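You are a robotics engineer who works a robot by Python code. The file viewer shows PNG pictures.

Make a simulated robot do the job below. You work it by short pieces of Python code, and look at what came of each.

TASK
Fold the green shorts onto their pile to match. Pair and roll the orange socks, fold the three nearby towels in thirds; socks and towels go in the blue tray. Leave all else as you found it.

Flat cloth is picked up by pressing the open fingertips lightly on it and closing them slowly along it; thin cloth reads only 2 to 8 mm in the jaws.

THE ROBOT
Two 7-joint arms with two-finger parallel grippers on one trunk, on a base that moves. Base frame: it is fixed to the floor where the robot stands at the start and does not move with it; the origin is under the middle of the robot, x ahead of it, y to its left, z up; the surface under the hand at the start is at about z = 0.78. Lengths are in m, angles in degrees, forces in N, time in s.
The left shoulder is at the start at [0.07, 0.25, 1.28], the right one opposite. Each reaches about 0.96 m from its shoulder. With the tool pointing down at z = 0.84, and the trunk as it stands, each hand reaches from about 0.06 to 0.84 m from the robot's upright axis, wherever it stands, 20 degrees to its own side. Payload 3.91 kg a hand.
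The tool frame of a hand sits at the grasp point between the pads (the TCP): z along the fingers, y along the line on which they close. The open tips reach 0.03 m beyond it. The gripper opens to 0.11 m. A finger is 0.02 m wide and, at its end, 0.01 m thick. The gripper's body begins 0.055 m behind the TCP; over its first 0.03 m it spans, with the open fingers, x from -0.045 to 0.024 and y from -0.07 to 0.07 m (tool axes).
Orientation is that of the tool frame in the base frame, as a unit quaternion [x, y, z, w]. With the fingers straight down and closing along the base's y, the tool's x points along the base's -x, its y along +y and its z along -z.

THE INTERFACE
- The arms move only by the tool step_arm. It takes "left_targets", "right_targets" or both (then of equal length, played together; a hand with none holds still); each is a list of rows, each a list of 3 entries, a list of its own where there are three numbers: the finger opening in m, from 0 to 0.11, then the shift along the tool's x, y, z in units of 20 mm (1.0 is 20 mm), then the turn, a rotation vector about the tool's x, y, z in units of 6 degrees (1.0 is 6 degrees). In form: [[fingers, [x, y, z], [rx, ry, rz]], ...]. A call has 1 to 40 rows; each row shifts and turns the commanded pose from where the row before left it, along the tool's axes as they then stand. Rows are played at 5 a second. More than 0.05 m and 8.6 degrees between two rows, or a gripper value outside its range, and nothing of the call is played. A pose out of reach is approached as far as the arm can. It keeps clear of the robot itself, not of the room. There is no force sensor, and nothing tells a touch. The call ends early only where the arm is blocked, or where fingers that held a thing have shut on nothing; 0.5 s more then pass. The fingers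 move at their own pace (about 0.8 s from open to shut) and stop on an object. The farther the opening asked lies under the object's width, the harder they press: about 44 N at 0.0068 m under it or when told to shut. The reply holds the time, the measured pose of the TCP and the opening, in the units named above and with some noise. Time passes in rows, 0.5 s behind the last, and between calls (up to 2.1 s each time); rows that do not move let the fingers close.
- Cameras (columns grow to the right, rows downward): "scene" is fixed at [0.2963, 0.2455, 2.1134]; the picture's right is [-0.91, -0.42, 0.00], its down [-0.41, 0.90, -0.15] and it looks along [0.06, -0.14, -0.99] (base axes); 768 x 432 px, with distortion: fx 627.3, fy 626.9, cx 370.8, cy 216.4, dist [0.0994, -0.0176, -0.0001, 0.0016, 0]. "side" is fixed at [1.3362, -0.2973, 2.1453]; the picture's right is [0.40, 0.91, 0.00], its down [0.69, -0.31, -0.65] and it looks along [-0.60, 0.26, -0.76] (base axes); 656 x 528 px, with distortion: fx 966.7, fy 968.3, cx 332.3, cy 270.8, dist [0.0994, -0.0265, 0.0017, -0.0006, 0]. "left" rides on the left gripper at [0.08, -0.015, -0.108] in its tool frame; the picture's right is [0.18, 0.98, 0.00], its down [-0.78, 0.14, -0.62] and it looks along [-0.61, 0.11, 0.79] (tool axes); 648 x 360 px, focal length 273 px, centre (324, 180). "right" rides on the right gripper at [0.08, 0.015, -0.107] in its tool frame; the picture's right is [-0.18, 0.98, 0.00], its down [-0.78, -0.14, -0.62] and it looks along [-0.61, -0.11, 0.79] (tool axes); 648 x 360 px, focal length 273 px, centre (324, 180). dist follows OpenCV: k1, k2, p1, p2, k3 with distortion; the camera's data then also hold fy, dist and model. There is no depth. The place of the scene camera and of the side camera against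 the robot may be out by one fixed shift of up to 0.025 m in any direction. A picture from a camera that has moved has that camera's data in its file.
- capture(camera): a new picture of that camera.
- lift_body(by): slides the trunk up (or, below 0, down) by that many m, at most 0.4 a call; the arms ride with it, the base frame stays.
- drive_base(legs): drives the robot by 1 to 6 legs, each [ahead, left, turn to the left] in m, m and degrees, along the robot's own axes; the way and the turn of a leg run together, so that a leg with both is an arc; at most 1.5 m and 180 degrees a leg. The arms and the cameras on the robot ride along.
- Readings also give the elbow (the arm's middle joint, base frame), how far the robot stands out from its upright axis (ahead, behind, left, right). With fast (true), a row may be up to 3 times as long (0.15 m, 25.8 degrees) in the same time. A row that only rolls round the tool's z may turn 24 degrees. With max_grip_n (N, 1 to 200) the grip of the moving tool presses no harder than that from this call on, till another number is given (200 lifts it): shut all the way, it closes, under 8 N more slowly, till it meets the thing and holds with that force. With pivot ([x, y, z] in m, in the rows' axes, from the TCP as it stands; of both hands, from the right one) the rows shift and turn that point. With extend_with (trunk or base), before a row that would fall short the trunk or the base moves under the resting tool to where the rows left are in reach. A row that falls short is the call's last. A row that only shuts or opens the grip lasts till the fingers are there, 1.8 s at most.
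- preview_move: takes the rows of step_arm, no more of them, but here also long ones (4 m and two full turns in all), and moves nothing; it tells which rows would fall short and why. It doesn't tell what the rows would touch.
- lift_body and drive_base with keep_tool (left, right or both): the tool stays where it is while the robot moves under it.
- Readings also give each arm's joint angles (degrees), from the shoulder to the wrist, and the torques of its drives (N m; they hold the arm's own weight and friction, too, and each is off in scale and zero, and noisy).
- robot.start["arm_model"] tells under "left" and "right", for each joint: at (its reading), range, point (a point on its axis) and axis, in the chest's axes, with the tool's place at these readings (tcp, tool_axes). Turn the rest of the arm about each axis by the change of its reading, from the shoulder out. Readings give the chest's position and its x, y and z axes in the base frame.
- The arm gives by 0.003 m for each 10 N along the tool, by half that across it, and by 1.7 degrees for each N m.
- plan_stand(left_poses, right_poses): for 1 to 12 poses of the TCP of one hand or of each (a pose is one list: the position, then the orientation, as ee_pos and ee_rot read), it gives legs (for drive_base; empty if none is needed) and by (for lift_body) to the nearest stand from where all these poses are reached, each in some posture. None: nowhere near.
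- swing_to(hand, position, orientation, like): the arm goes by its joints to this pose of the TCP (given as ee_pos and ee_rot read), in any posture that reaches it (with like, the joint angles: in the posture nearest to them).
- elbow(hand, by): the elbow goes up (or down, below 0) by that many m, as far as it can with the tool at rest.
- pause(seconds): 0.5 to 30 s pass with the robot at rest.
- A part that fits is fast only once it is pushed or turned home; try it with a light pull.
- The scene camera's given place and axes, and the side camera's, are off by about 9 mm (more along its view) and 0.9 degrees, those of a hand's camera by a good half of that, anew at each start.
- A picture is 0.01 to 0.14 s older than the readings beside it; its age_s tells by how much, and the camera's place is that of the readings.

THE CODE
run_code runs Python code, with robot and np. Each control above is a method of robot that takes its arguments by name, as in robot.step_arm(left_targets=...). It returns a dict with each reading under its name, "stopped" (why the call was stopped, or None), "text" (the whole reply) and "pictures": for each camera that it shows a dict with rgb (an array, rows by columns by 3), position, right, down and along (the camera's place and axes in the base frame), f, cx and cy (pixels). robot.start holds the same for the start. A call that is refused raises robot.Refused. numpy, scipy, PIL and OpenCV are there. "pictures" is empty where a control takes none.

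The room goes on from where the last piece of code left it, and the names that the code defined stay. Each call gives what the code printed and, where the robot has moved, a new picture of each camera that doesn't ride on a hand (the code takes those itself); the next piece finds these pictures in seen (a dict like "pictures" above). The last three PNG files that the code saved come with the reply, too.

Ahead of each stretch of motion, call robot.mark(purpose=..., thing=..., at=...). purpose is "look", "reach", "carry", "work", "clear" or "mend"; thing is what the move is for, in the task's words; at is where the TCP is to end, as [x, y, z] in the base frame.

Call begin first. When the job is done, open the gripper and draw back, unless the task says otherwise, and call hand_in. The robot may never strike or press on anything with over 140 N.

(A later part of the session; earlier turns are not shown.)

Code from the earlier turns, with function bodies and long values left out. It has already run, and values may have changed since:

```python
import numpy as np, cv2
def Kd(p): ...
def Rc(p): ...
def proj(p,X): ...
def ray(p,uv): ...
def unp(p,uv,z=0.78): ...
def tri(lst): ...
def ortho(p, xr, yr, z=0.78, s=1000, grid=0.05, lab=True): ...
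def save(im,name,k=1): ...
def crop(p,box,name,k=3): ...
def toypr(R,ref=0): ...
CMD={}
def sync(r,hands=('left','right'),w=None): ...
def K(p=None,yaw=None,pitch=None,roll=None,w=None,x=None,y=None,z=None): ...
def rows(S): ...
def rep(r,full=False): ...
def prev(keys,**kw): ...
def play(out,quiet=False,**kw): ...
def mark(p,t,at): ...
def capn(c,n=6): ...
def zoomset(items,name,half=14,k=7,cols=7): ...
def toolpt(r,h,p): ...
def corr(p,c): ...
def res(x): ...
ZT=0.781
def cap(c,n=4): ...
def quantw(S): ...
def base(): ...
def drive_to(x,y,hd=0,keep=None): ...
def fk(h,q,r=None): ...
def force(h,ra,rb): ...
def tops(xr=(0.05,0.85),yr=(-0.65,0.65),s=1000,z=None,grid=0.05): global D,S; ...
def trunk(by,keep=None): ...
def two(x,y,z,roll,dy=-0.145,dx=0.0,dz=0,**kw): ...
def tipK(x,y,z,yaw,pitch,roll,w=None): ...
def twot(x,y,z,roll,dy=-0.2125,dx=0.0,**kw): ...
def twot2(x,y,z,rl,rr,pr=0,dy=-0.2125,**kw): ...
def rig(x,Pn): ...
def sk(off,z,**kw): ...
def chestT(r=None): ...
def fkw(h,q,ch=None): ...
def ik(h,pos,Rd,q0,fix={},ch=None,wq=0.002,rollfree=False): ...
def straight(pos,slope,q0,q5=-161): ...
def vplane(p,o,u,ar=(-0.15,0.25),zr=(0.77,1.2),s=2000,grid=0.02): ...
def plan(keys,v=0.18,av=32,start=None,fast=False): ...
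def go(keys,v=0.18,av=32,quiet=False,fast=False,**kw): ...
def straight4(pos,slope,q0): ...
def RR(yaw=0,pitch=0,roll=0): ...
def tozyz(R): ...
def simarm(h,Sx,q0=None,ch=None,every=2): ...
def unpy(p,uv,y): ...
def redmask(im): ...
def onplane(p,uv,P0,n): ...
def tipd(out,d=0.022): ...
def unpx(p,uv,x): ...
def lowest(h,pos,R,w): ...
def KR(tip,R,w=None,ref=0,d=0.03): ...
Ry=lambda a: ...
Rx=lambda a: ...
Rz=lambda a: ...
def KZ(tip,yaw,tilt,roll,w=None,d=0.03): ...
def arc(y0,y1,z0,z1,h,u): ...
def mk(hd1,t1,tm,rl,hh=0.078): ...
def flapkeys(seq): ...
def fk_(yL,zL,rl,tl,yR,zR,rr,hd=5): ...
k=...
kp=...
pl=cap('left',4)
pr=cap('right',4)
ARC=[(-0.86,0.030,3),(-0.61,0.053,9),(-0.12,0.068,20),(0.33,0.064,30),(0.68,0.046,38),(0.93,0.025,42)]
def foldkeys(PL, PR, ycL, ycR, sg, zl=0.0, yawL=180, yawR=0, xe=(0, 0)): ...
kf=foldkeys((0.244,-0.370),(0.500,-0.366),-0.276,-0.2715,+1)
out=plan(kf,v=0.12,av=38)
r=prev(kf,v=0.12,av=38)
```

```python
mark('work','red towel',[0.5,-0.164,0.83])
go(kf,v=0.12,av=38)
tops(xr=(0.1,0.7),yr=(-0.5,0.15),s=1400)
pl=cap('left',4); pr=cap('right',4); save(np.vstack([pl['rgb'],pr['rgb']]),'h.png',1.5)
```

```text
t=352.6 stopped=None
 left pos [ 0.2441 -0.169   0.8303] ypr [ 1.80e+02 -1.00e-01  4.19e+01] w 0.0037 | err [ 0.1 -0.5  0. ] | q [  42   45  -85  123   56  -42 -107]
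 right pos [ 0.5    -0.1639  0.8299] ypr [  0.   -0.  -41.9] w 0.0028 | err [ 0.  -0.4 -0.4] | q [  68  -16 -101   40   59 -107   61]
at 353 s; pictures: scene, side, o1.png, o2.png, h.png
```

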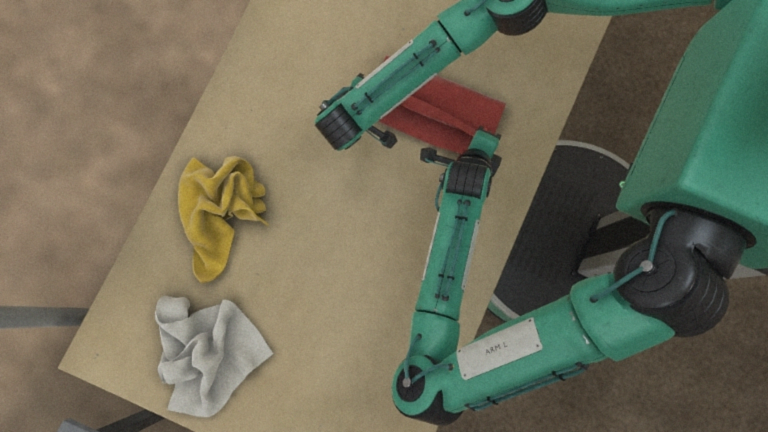

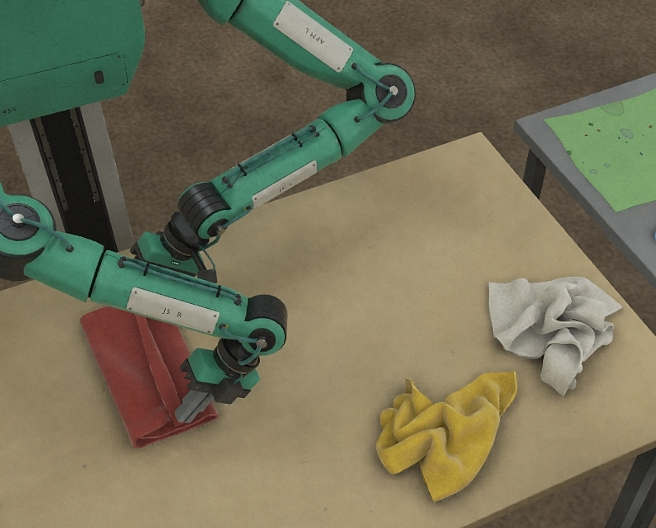

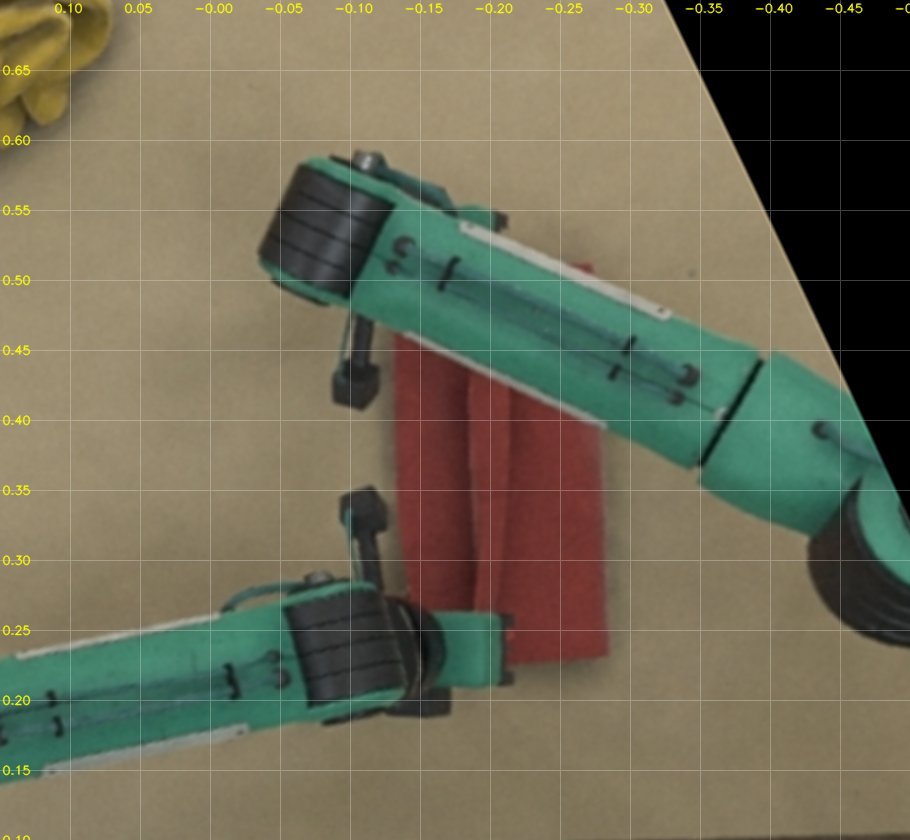

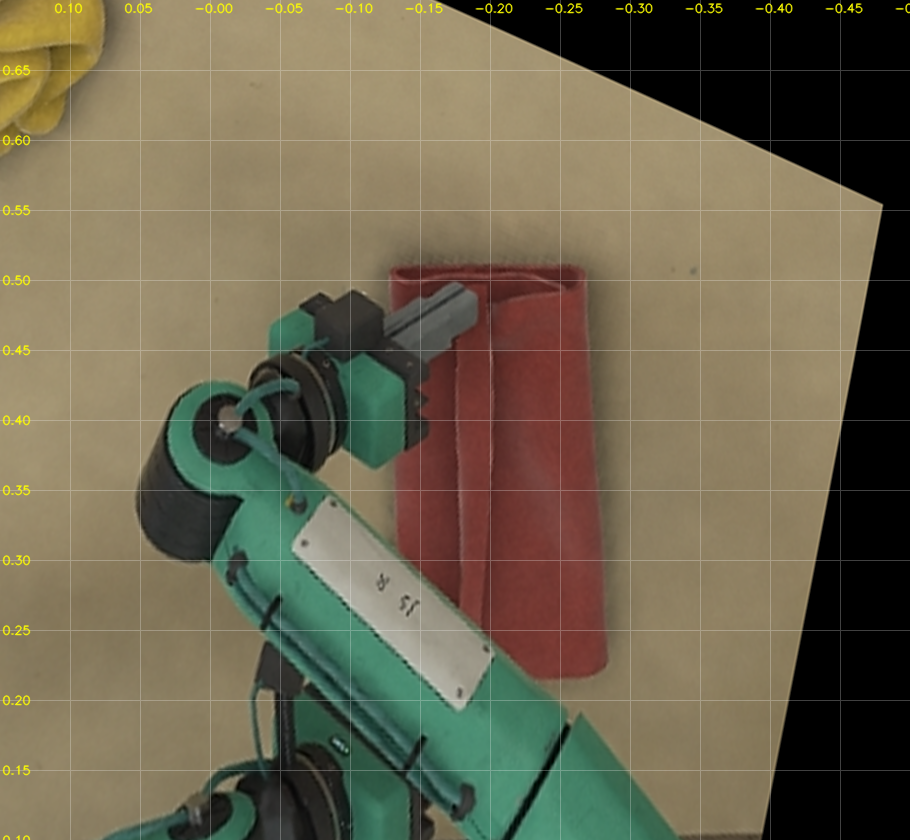

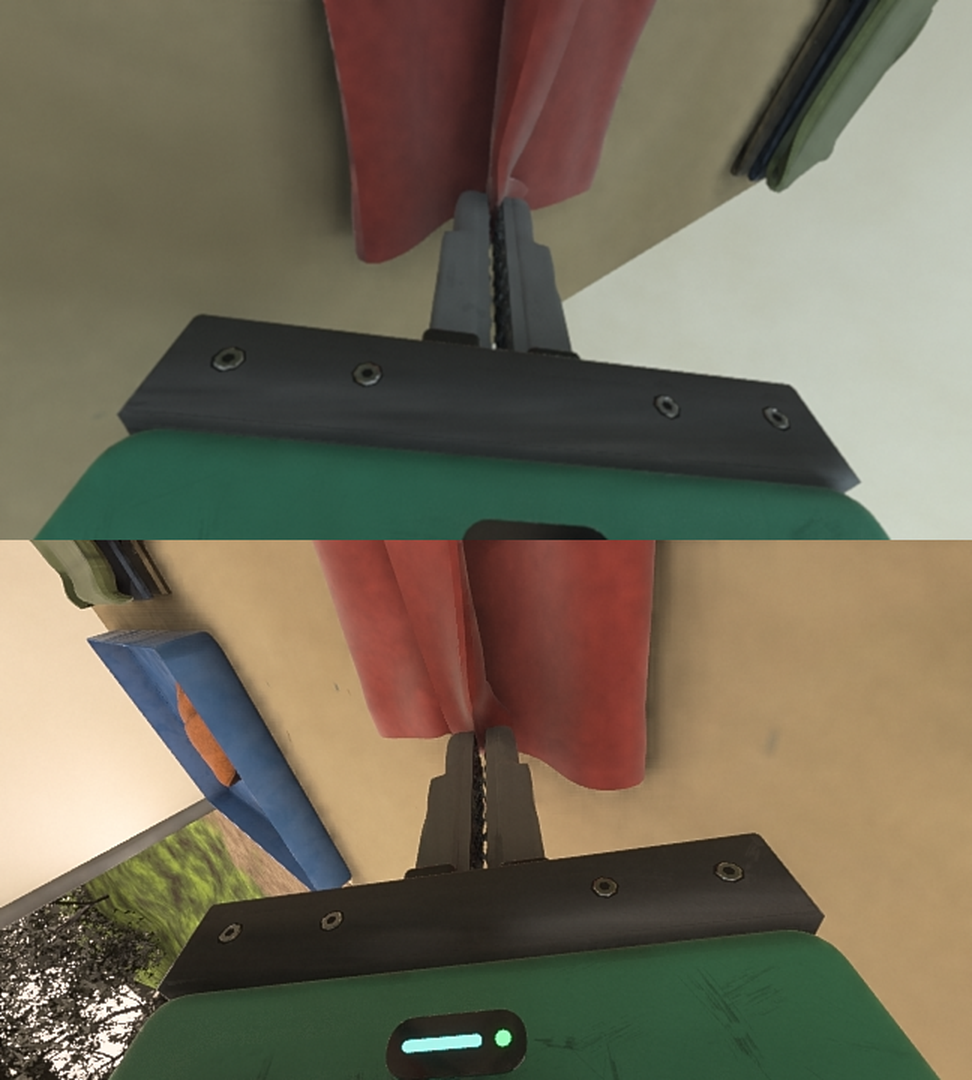

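```python
def tk(x,y,z,yw,t,w=None): return KR((x,y,z),Rx(t)*RR(yw,0,0),w=w,ref=yw)
k=[dict(L=tk(0.244,-0.186,0.809,180,-42,0.018),R=tk(0.5,-0.182,0.809,0,-42,0.018),t=0.4),
   dict(L=tk(0.244,-0.135,0.813,180,-34),R=tk(0.5,-0.13,0.813,0,-28),v=0.07),
   dict(L=tk(0.25,-0.135,0.845,205,-15,0.045),R=tk(0.49,-0.13,0.845,25,-12,0.045)),
   dict(L=K((0.264,-0.208,0.86),yaw=270,pitch=0,roll=0),R=K((0.477,-0.2,0.86),yaw=90,pitch=0,roll=0))]
r=prev(k,av=38); print(r['text'][:300])
if 'every row' in r['text']:
    mark('reach','red towel',[0.477,-0.2,0.86])
    go(k,av=38)
    tops(xr=(0.1,0.7),yr=(-0.5,0.15),s=1400)
    pl=cap('left',4); pr=cap('right',4); save(np.vstack([pl['rgb'],pr['rgb']]),'h.png',1.5)
```

```text
rows 21 step 1 every row is in reach
every row is in reach
t=358.7 stopped=None
 left pos [ 0.2639 -0.2087  0.86  ] ypr [ 2.698e+02 -1.000e-01  2.000e-01] w 0.0446 | err [-0.1 -0.7  0. ] | q [  45   19  -79  116   49 -103   -2]
 right pos [ 0.4774 -0.2009  0.8598] ypr [89.7 -0.2 -0. ] w 0.0447 | err [ 0.4 -0.9 -0.2] | q [ 71  14 -93  82  72 -80 -20]
at 359 s; pictures: scene, side, o1.png, o2.png, h.png
```

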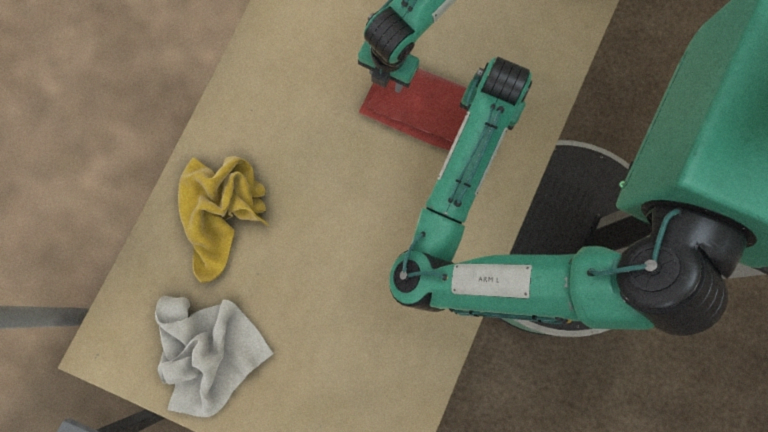

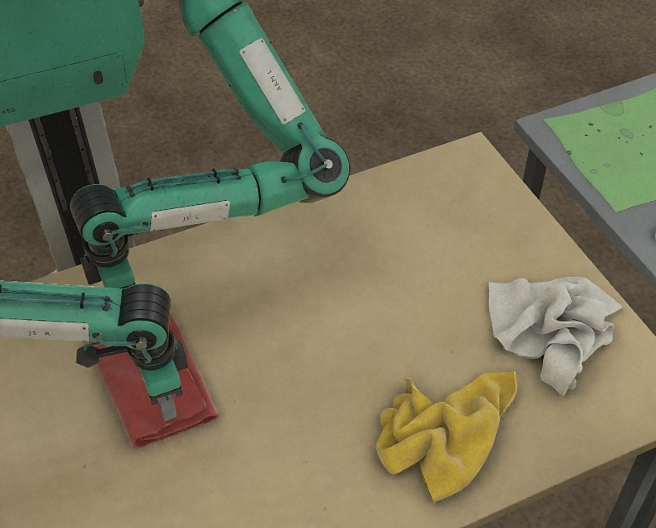

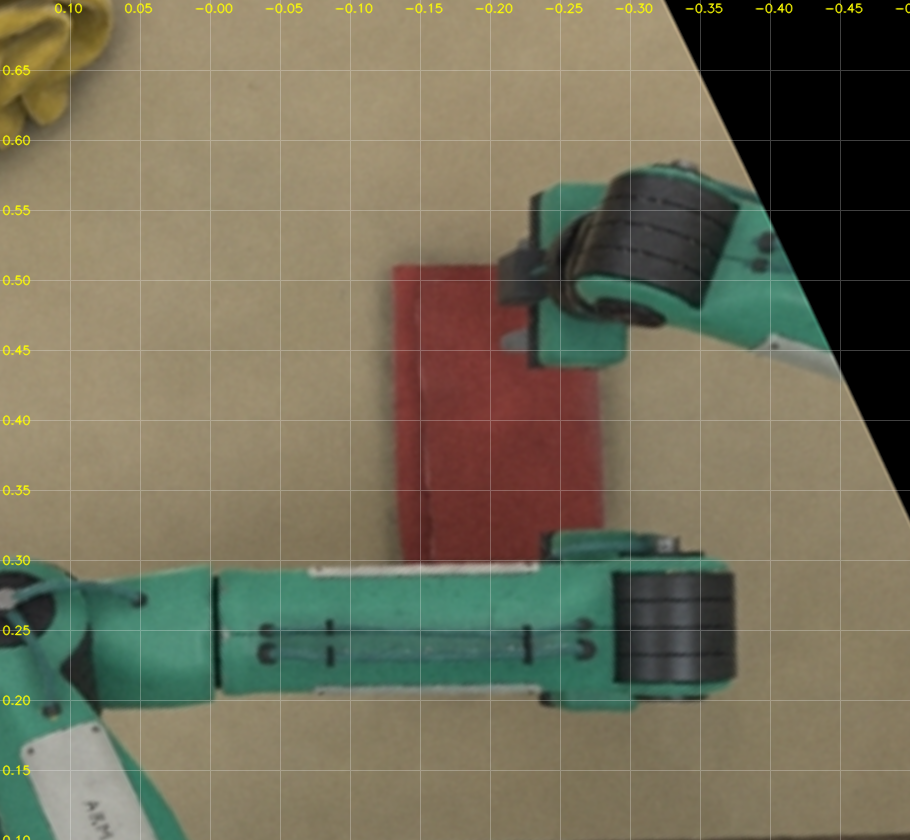

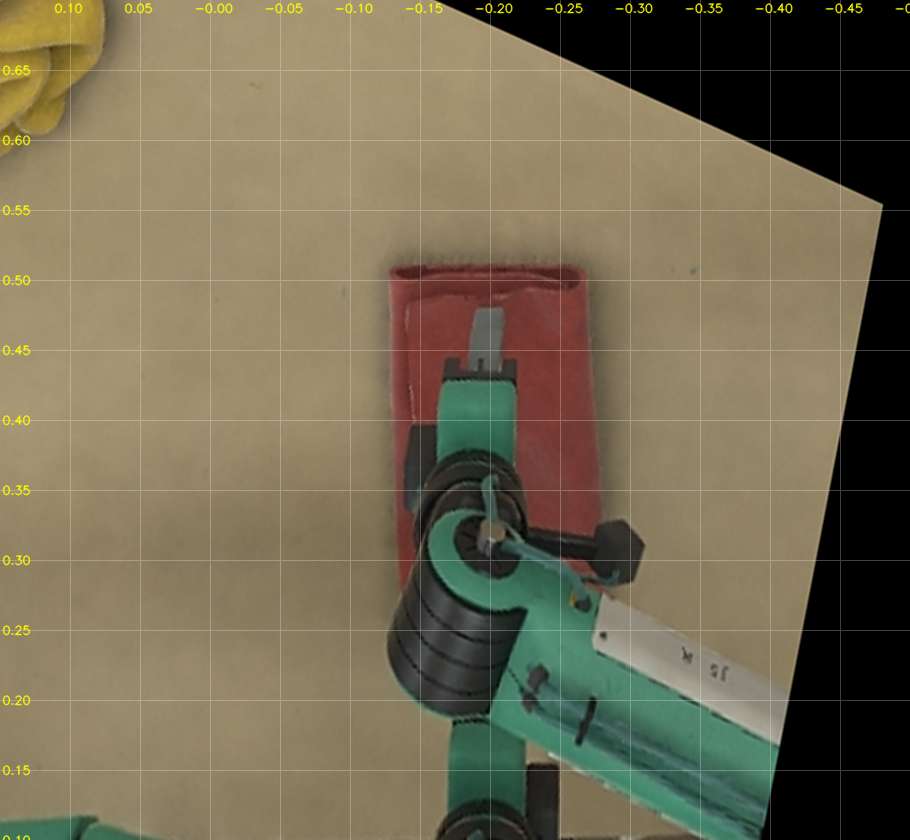

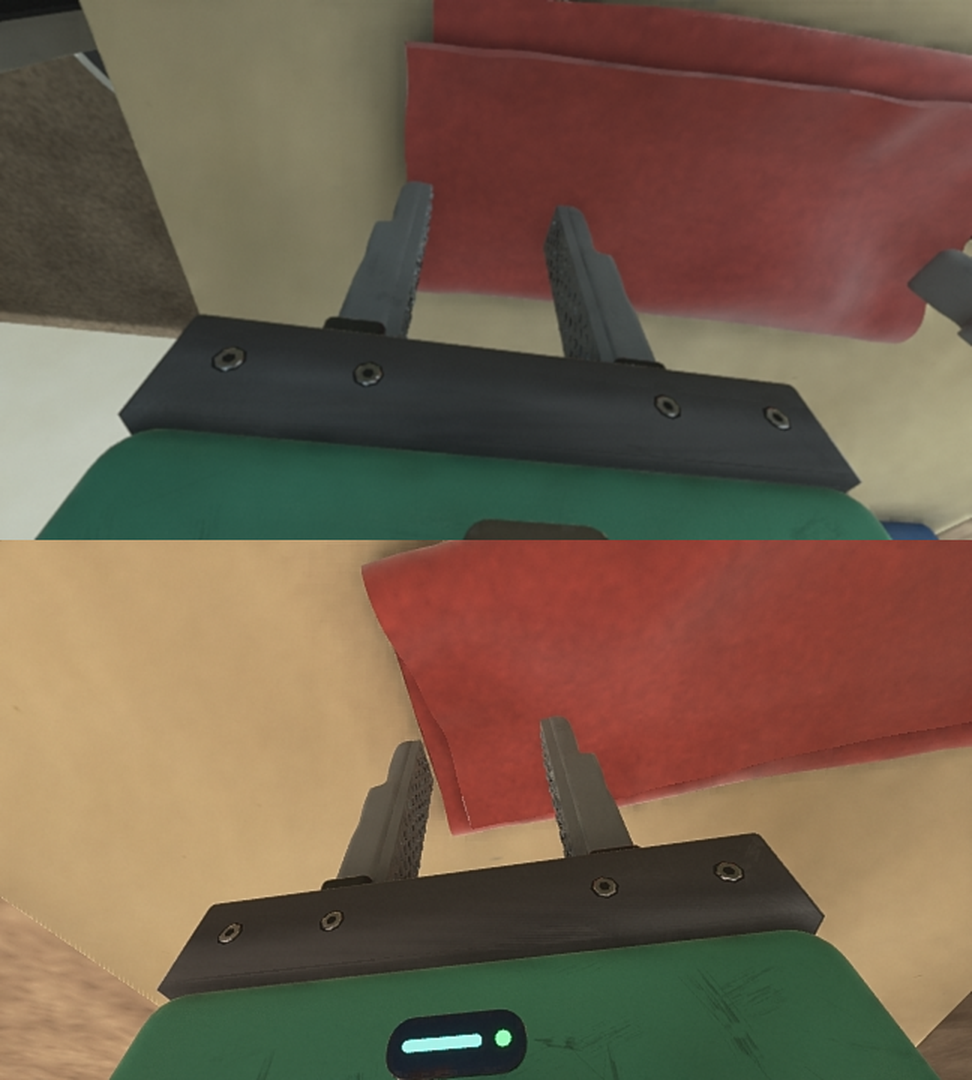

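```python
kp=[dict(L=K((0.262,-0.211,0.83)),R=K((0.473,-0.201,0.83)),v=0.1),dict(L=K(z=0.8125),R=K(z=0.8138),v=0.04,stop=True),
    dict(L=K(x=0.279,w=0.0),R=K(x=0.456,w=0.0),t=1.6),dict(L=K(w=0.0),R=K(w=0.0),t=0.2)]
def tkx(x,y,z,yw,t,w=None): return KR((x,y,z),Ry(t)*RR(yw,0,0),w=w,ref=yw)   # t>0: fingers point to -x
kl=[dict(L=tkx(0.279,-0.211,0.82,270,-5),R=tkx(0.455,-0.201,0.82,90,0),v=0.08),dict(L=tkx(0.279,-0.22,0.91,270,-18),R=tkx(0.455,-0.215,0.91,90,0))]
r=prev(kp+kl); print(r['text'][:400])
```

```text
rows 18 step 1 every row is in reach
every row is in reach
at 359 s; pictures: scene, side
```

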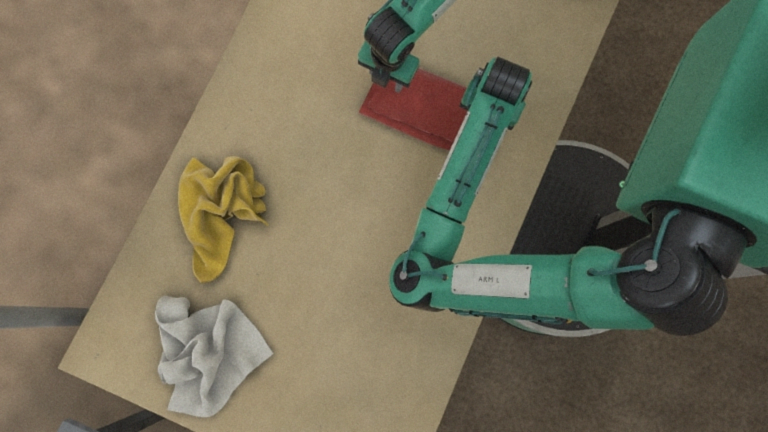

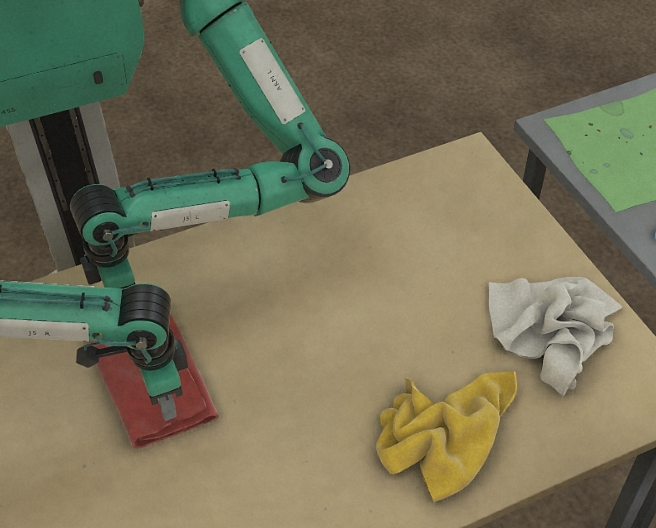

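```python
mark('reach','red towel',[0.456,-0.201,0.814])
go(kp)
tops(xr=(0.1,0.7),yr=(-0.5,0.15),s=1400)
pl=cap('left',4); pr=cap('right',4); save(np.vstack([pl['rgb'],pr['rgb']]),'h.png',1.5)
```

```text
t=361.6 stopped=None
 left pos [ 0.2772 -0.2124  0.8195] ypr [ 2.697e+02  1.000e-01 -6.000e-01] w 0.0125 | err [-1.8 -1.4  7. ] | q [ 44  19 -80 110  47 -98  -6]
 right pos [ 0.4584 -0.2016  0.8203] ypr [90.2  0.1 -0.2] w 0.0084 | err [ 2.4 -0.6  6.5] | q [ 67  14 -94  82  69 -77 -19]
at 362 s; pictures: scene, side, o1.png, o2.png, h.png
```

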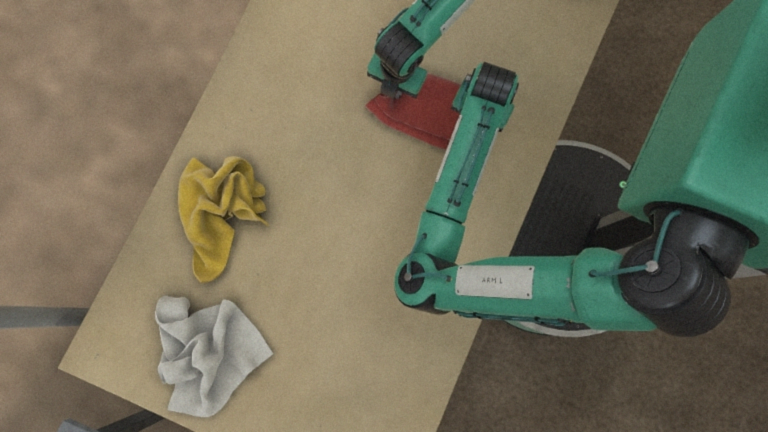

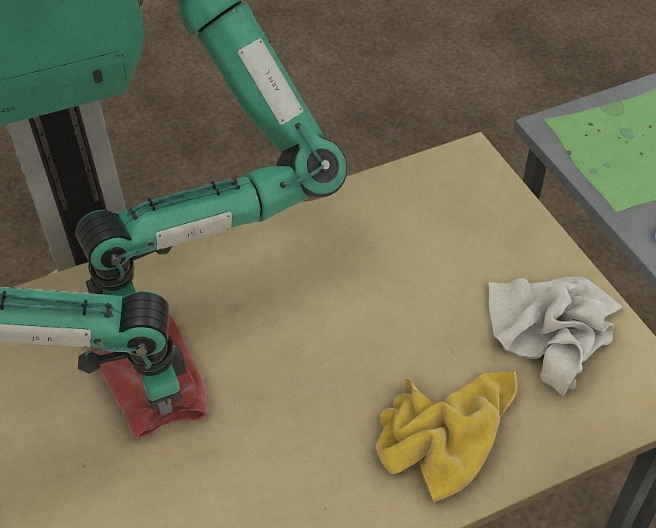

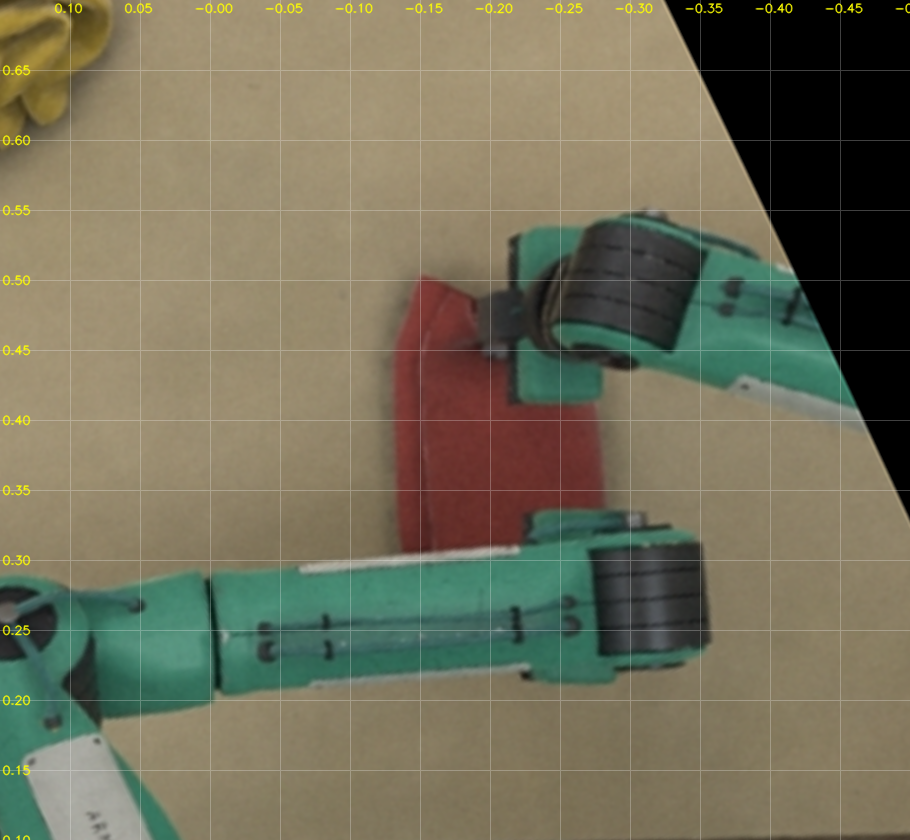

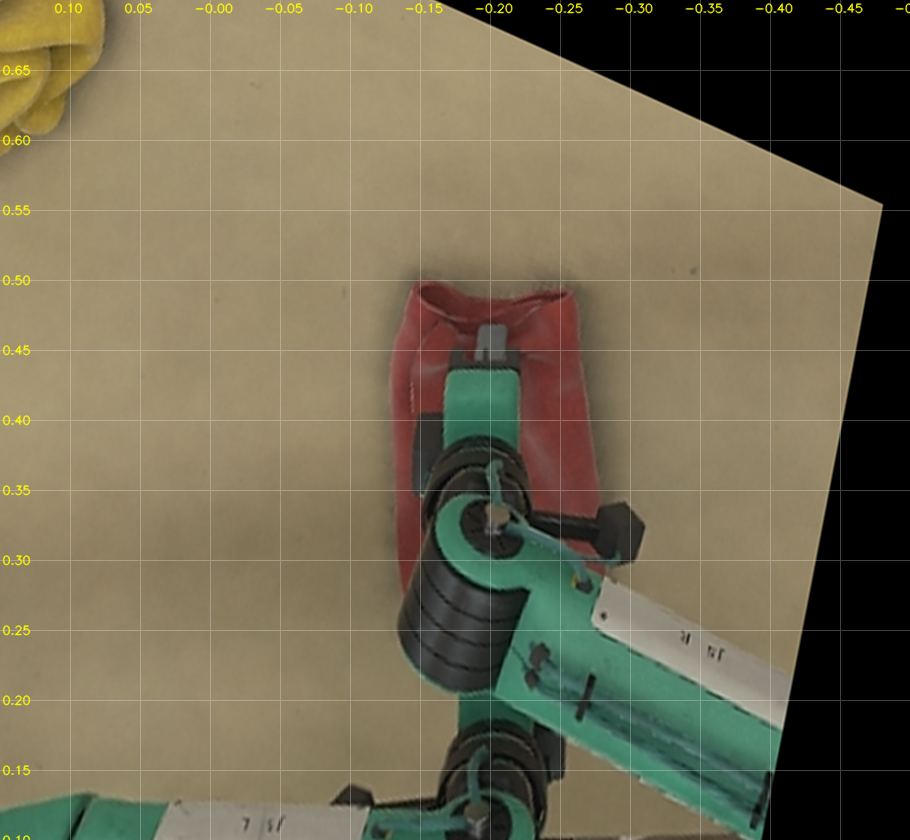

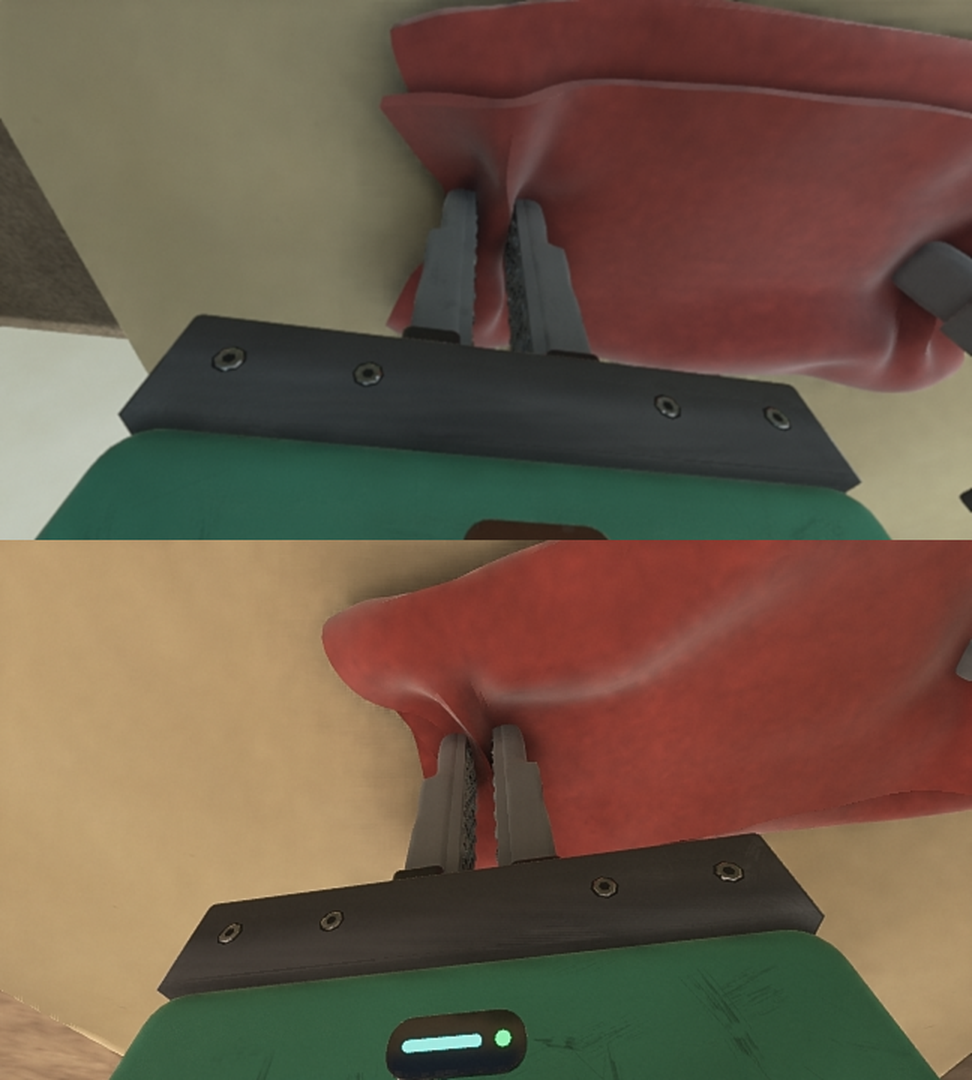

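```python
kl=[dict(L=tkx(0.279,-0.211,0.82,270,-3),R=tkx(0.457,-0.201,0.82,90,0),v=0.08),dict(L=tkx(0.29,-0.24,0.925,270,-8),R=tkx(0.467,-0.238,0.925,90,0),v=0.12)]
mark('carry','red towel',[0.467,-0.238,0.955])
go(kl)
S=cap('scene');D=cap('side'); crop(D,(0,230,260,470),'c1.png',4)
pl=cap('left',4); pr=cap('right',4); save(np.vstack([pl['rgb'],pr['rgb']]),'h.png',1.5)
```

```text
t=364.3 stopped=None
 left pos [ 0.286  -0.2413  0.9546] ypr [ 2.703e+02 -1.000e-01  7.600e+00] w 0.0117 | err [ 0.2 -1.3 -0.1] | q [  66   14  -86  119   61 -102   11]
 right pos [ 0.4675 -0.2379  0.9545] ypr [90.2  0.   0.3] w 0.0078 | err [ 0.5  0.1 -0.5] | q [ 78  21 -89  93  78 -87 -18]
at 364 s; pictures: scene, side, c1.png, h.png
```

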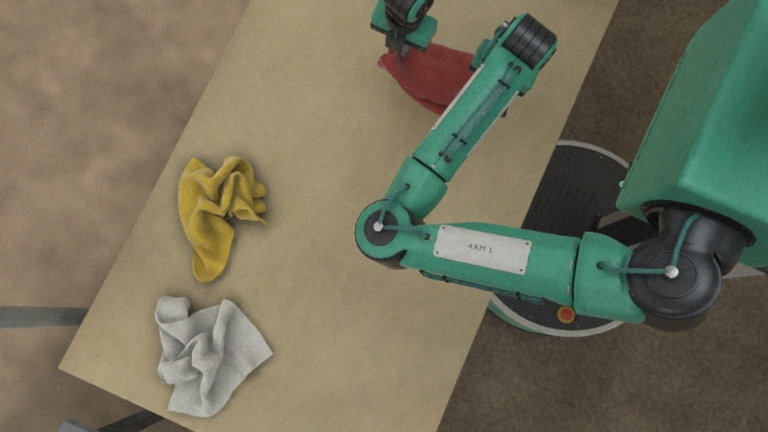

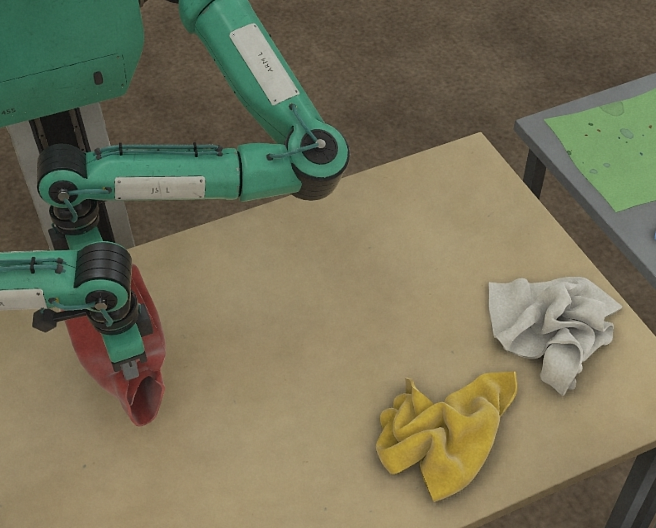

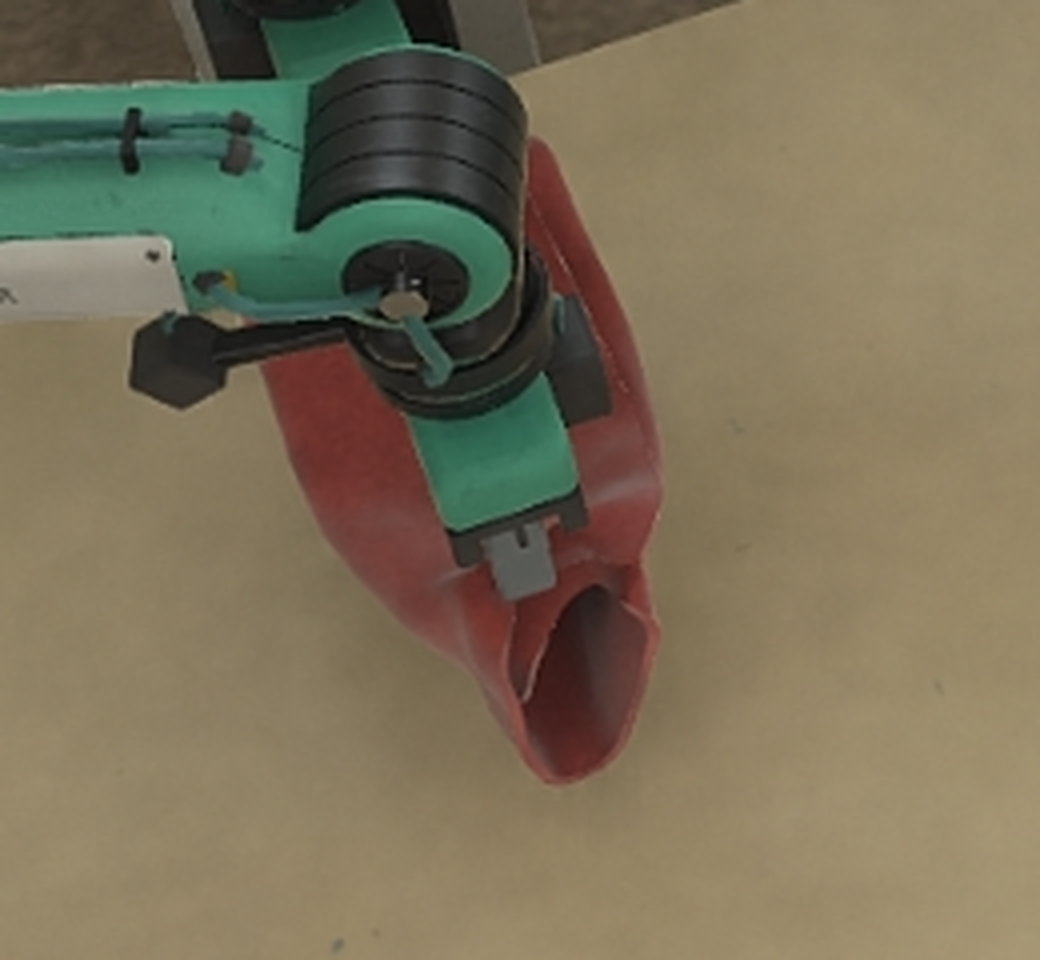

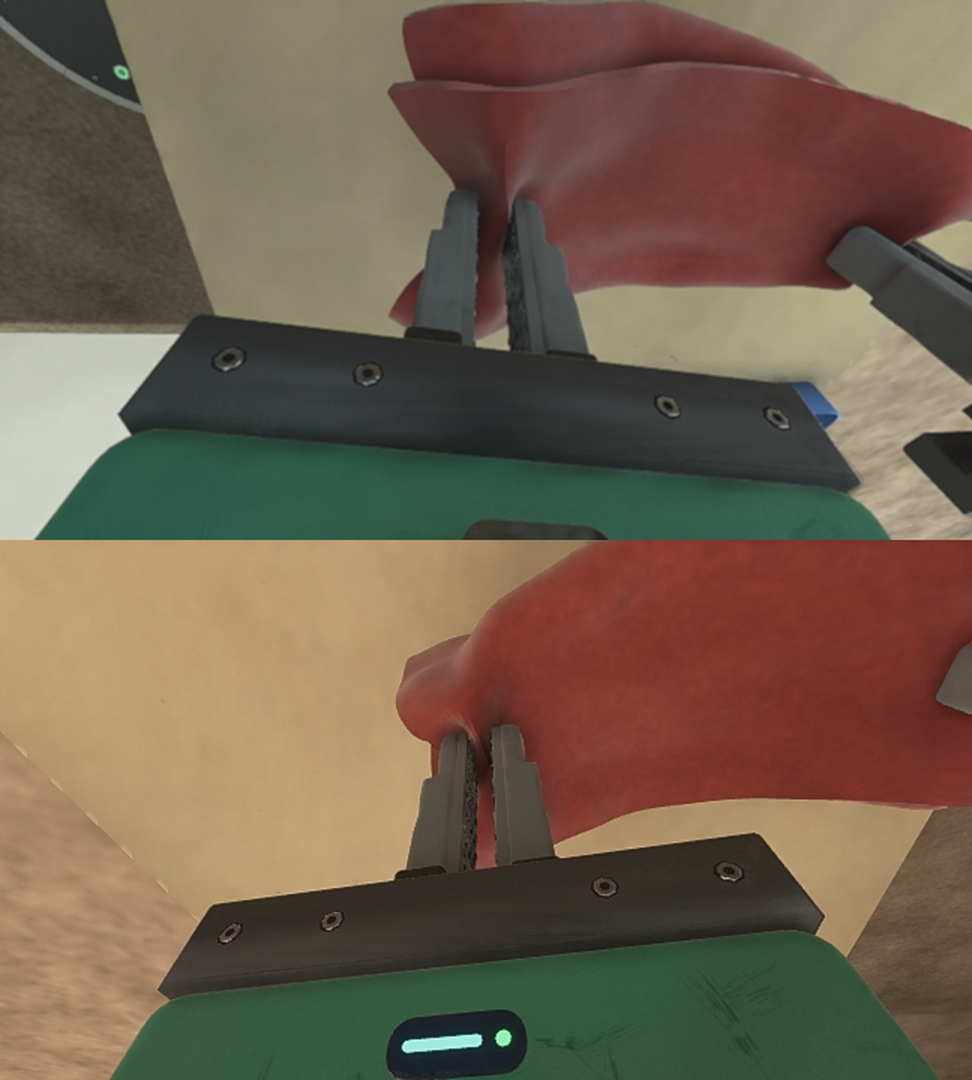

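```python
k=[dict(L=tkx(0.405,-0.40,0.985,270,-8),R=tkx(0.583,-0.398,0.985,90,-5))]
print(prev(k)['text'][:300]); simarm('right',plan(k)['right'],every=10); simarm('left',plan(k)['left'],every=10)
k2=k+[dict(L=tkx(0.44,-0.425,0.79,270,-8),R=tkx(0.618,-0.423,0.79,90,-5))]
print(prev(k2)['text'][:300]); simarm('right',plan(k2)['right'],every=20); simarm('left',plan(k2)['left'],every=20)
```

```text
rows 6 step 1 every row is in reach
every row is in reach
0 [ 78  21 -89  92  78 -87 -19] elbow [ 0.33 -0.58  1.17] err 0.000 0.0
6 [ 83  33 -86  81  80 -86 -42] elbow [ 0.3  -0.66  1.21] err 0.000 0.0
0 [  66   15  -86  119   60 -101   10] elbow [0.32 0.12 1.09] err 0.000 0.0
6 [ 75  -8 -80  82  65 -99  -4] elbow [ 0.34 -0.04  1.15] err 0.000 0.0
rows 12 step 1 every row is in reach
every row is in reach
0 [ 78  21 -89  92  78 -87 -19] elbow [ 0.33 -0.58  1.17] err 0.000 0.0
12 [ 69  26 -90  61  75 -69 -53] elbow [ 0.3  -0.62  1.12] err 0.000 0.0
0 [  66   15  -86  119   60 -101   10] elbow [0.32 0.12 1.09] err 0.000 0.0
12 [ 62 -14 -91  59  56 -79 -14] elbow [ 0.3  -0.08  1.07] err 0.000 0.0
at 364 s; pictures: scene, side
```

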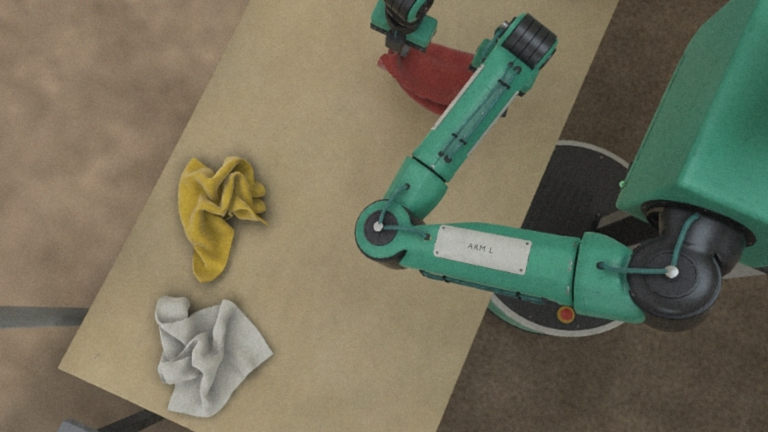

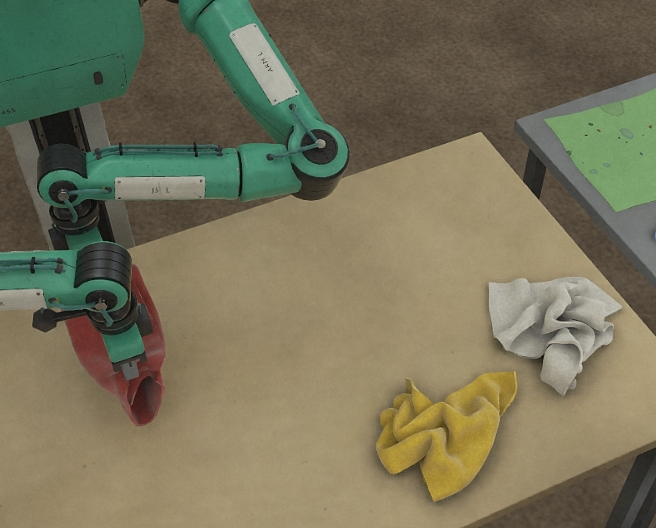

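```python
k=[dict(L=tkx(0.425,-0.43,0.985,270,-8),R=tkx(0.603,-0.428,0.985,90,-5))]
k2=k+[dict(L=tkx(0.445,-0.455,0.79,270,-8),R=tkx(0.623,-0.453,0.79,90,-5))]
r=prev(k2); print(r['text'][:300])
if 'every row' in r['text']:
    mark('carry','red towel',[0.746,-0.962,0.825])
    go(k,v=0.16)
    drive_to(0.02,-0.722)
    pl=cap('left',4); pr=cap('right',4); save(np.vstack([pl['rgb'],pr['rgb']]),'h.png',1.5)
    save(ortho(pl,(0.4,0.9),(-1.15,-0.65),z=0.83,s=1400),'o1.png'); save(ortho(pr,(0.4,0.9),(-1.15,-0.65),z=0.83,s=1400),'o2.png')
```

```text
rows 14 step 1 every row is in reach
every row is in reach
t=366.6 stopped=None
 left pos [ 0.421  -0.4318  1.0147] ypr [2.701e+02 1.000e-01 8.000e+00] w 0.0117 | err [ 0.2 -1.8 -0. ] | q [ 75 -13 -80  74  64 -98  -7]
 right pos [ 0.6005 -0.4291  1.0146] ypr [89.9  0.  -4.9] w 0.0078 | err [ 0.1 -1.1 -0.3] | q [ 83  34 -85  78  80 -86 -46]
base [0.0144, -0.7236, -0.5] chest [0.0223, -0.7271, 1.2492] out [0.76, 0.29, 0.32, 0.54]
t=370.1 stopped=None
 left pos [ 0.5483 -0.9526  1.0138] ypr [269.8  -0.    7.9] w 0.0117 | err [0. 0. 0.] | q [ 75 -13 -80  73  64 -98  -7]
 right pos [ 0.7283 -0.9511  1.0136] ypr [89.6  0.1 -4.8] w 0.0078 | err [0. 0. 0.] | q [ 83  34 -85  78  80 -86 -46]
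at 370 s; pictures: scene, side, h.png, o1.png, o2.png
```

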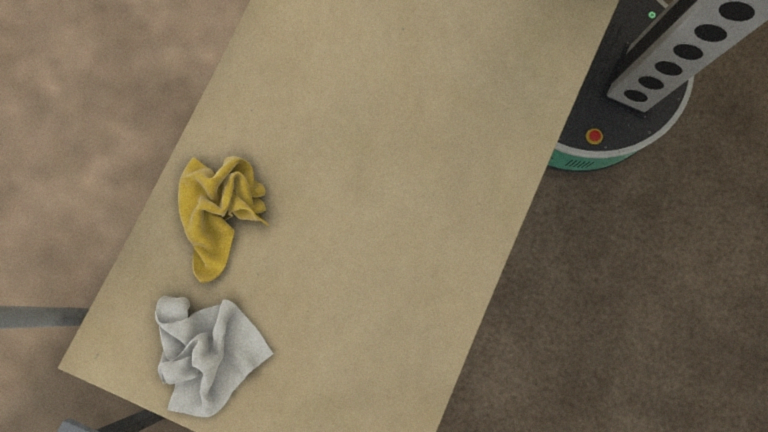

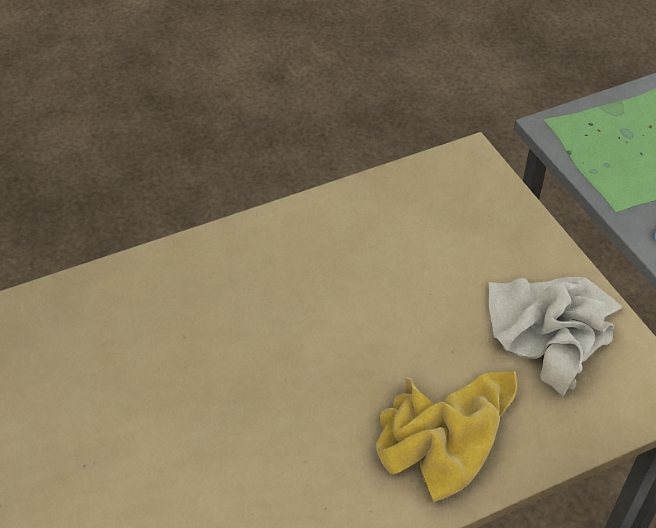

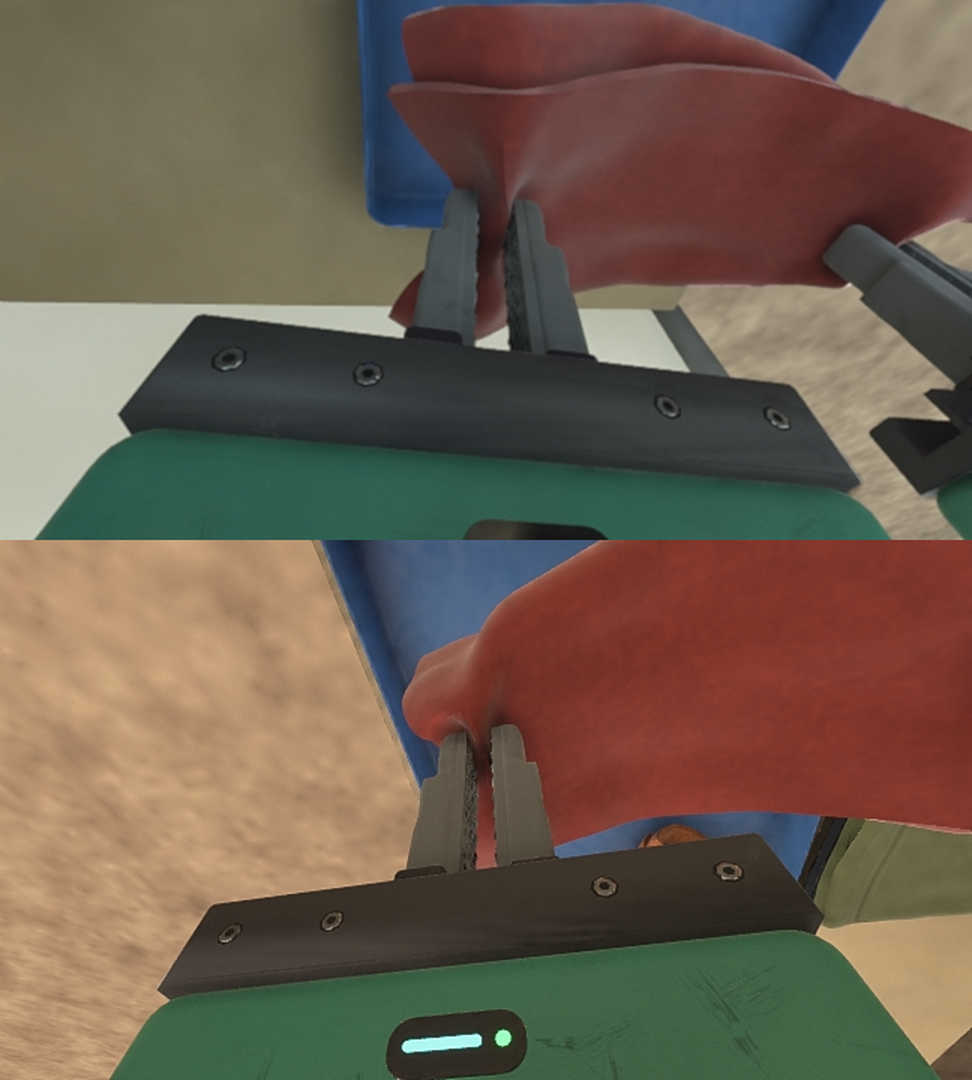

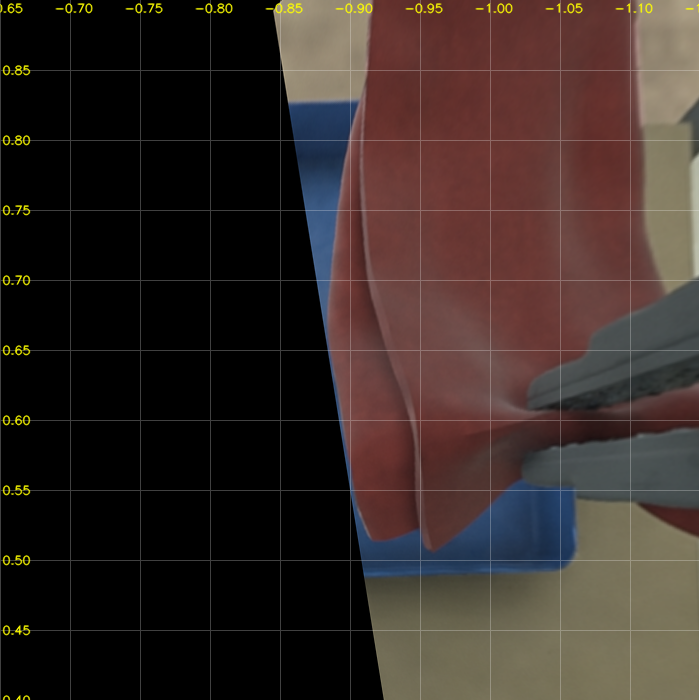

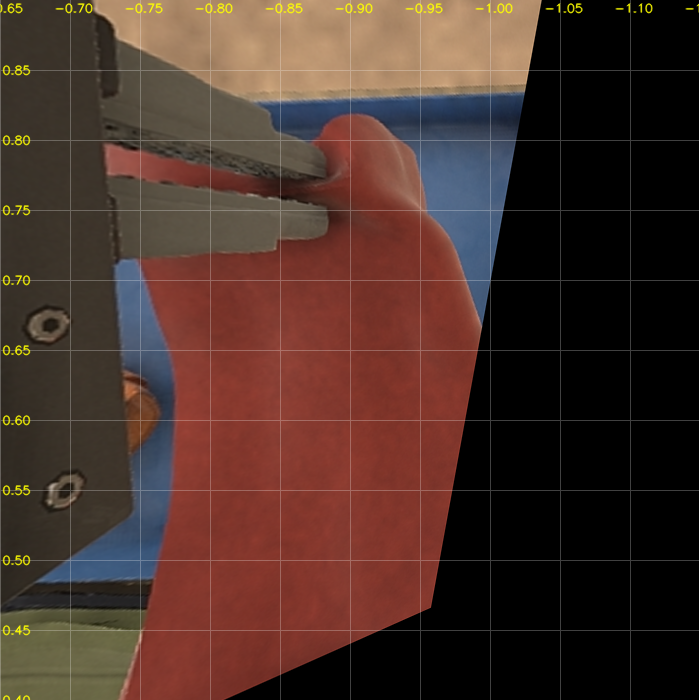

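```python
CMD['left'][3]=CMD['left'][3]%360
k=[dict(L=tkx(0.572,-0.971,0.89,270,-6),R=tkx(0.751,-0.967,0.90,90,-3),v=0.14),dict(L=tkx(0.572,-0.971,0.80,270,0),R=tkx(0.751,-0.967,0.803,90,0),v=0.07)]
r=prev(k); print(r['text'][:300])
if 'every row' in r['text']:
    go(k)
    pl=cap('left',4); pr=cap('right',4); save(np.vstack([pl['rgb'],pr['rgb']]),'h.png',2)
```

```text
rows 11 step 1 every row is in reach
every row is in reach
t=372.8 stopped=None
 left pos [ 0.5718 -0.9715  0.8333] ypr [2.697e+02 2.000e-01 4.000e-01] w 0.0116 | err [-0.2 -0.5  3.3] | q [ 63 -21 -86  46  62 -82 -22]
 right pos [ 0.7511 -0.9664  0.8342] ypr [90.2 -0.2 -0.3] w 0.0077 | err [0.1 0.6 1.2] | q [ 70  26 -87  56  78 -75 -59]
at 373 s; pictures: scene, side, h.png
```

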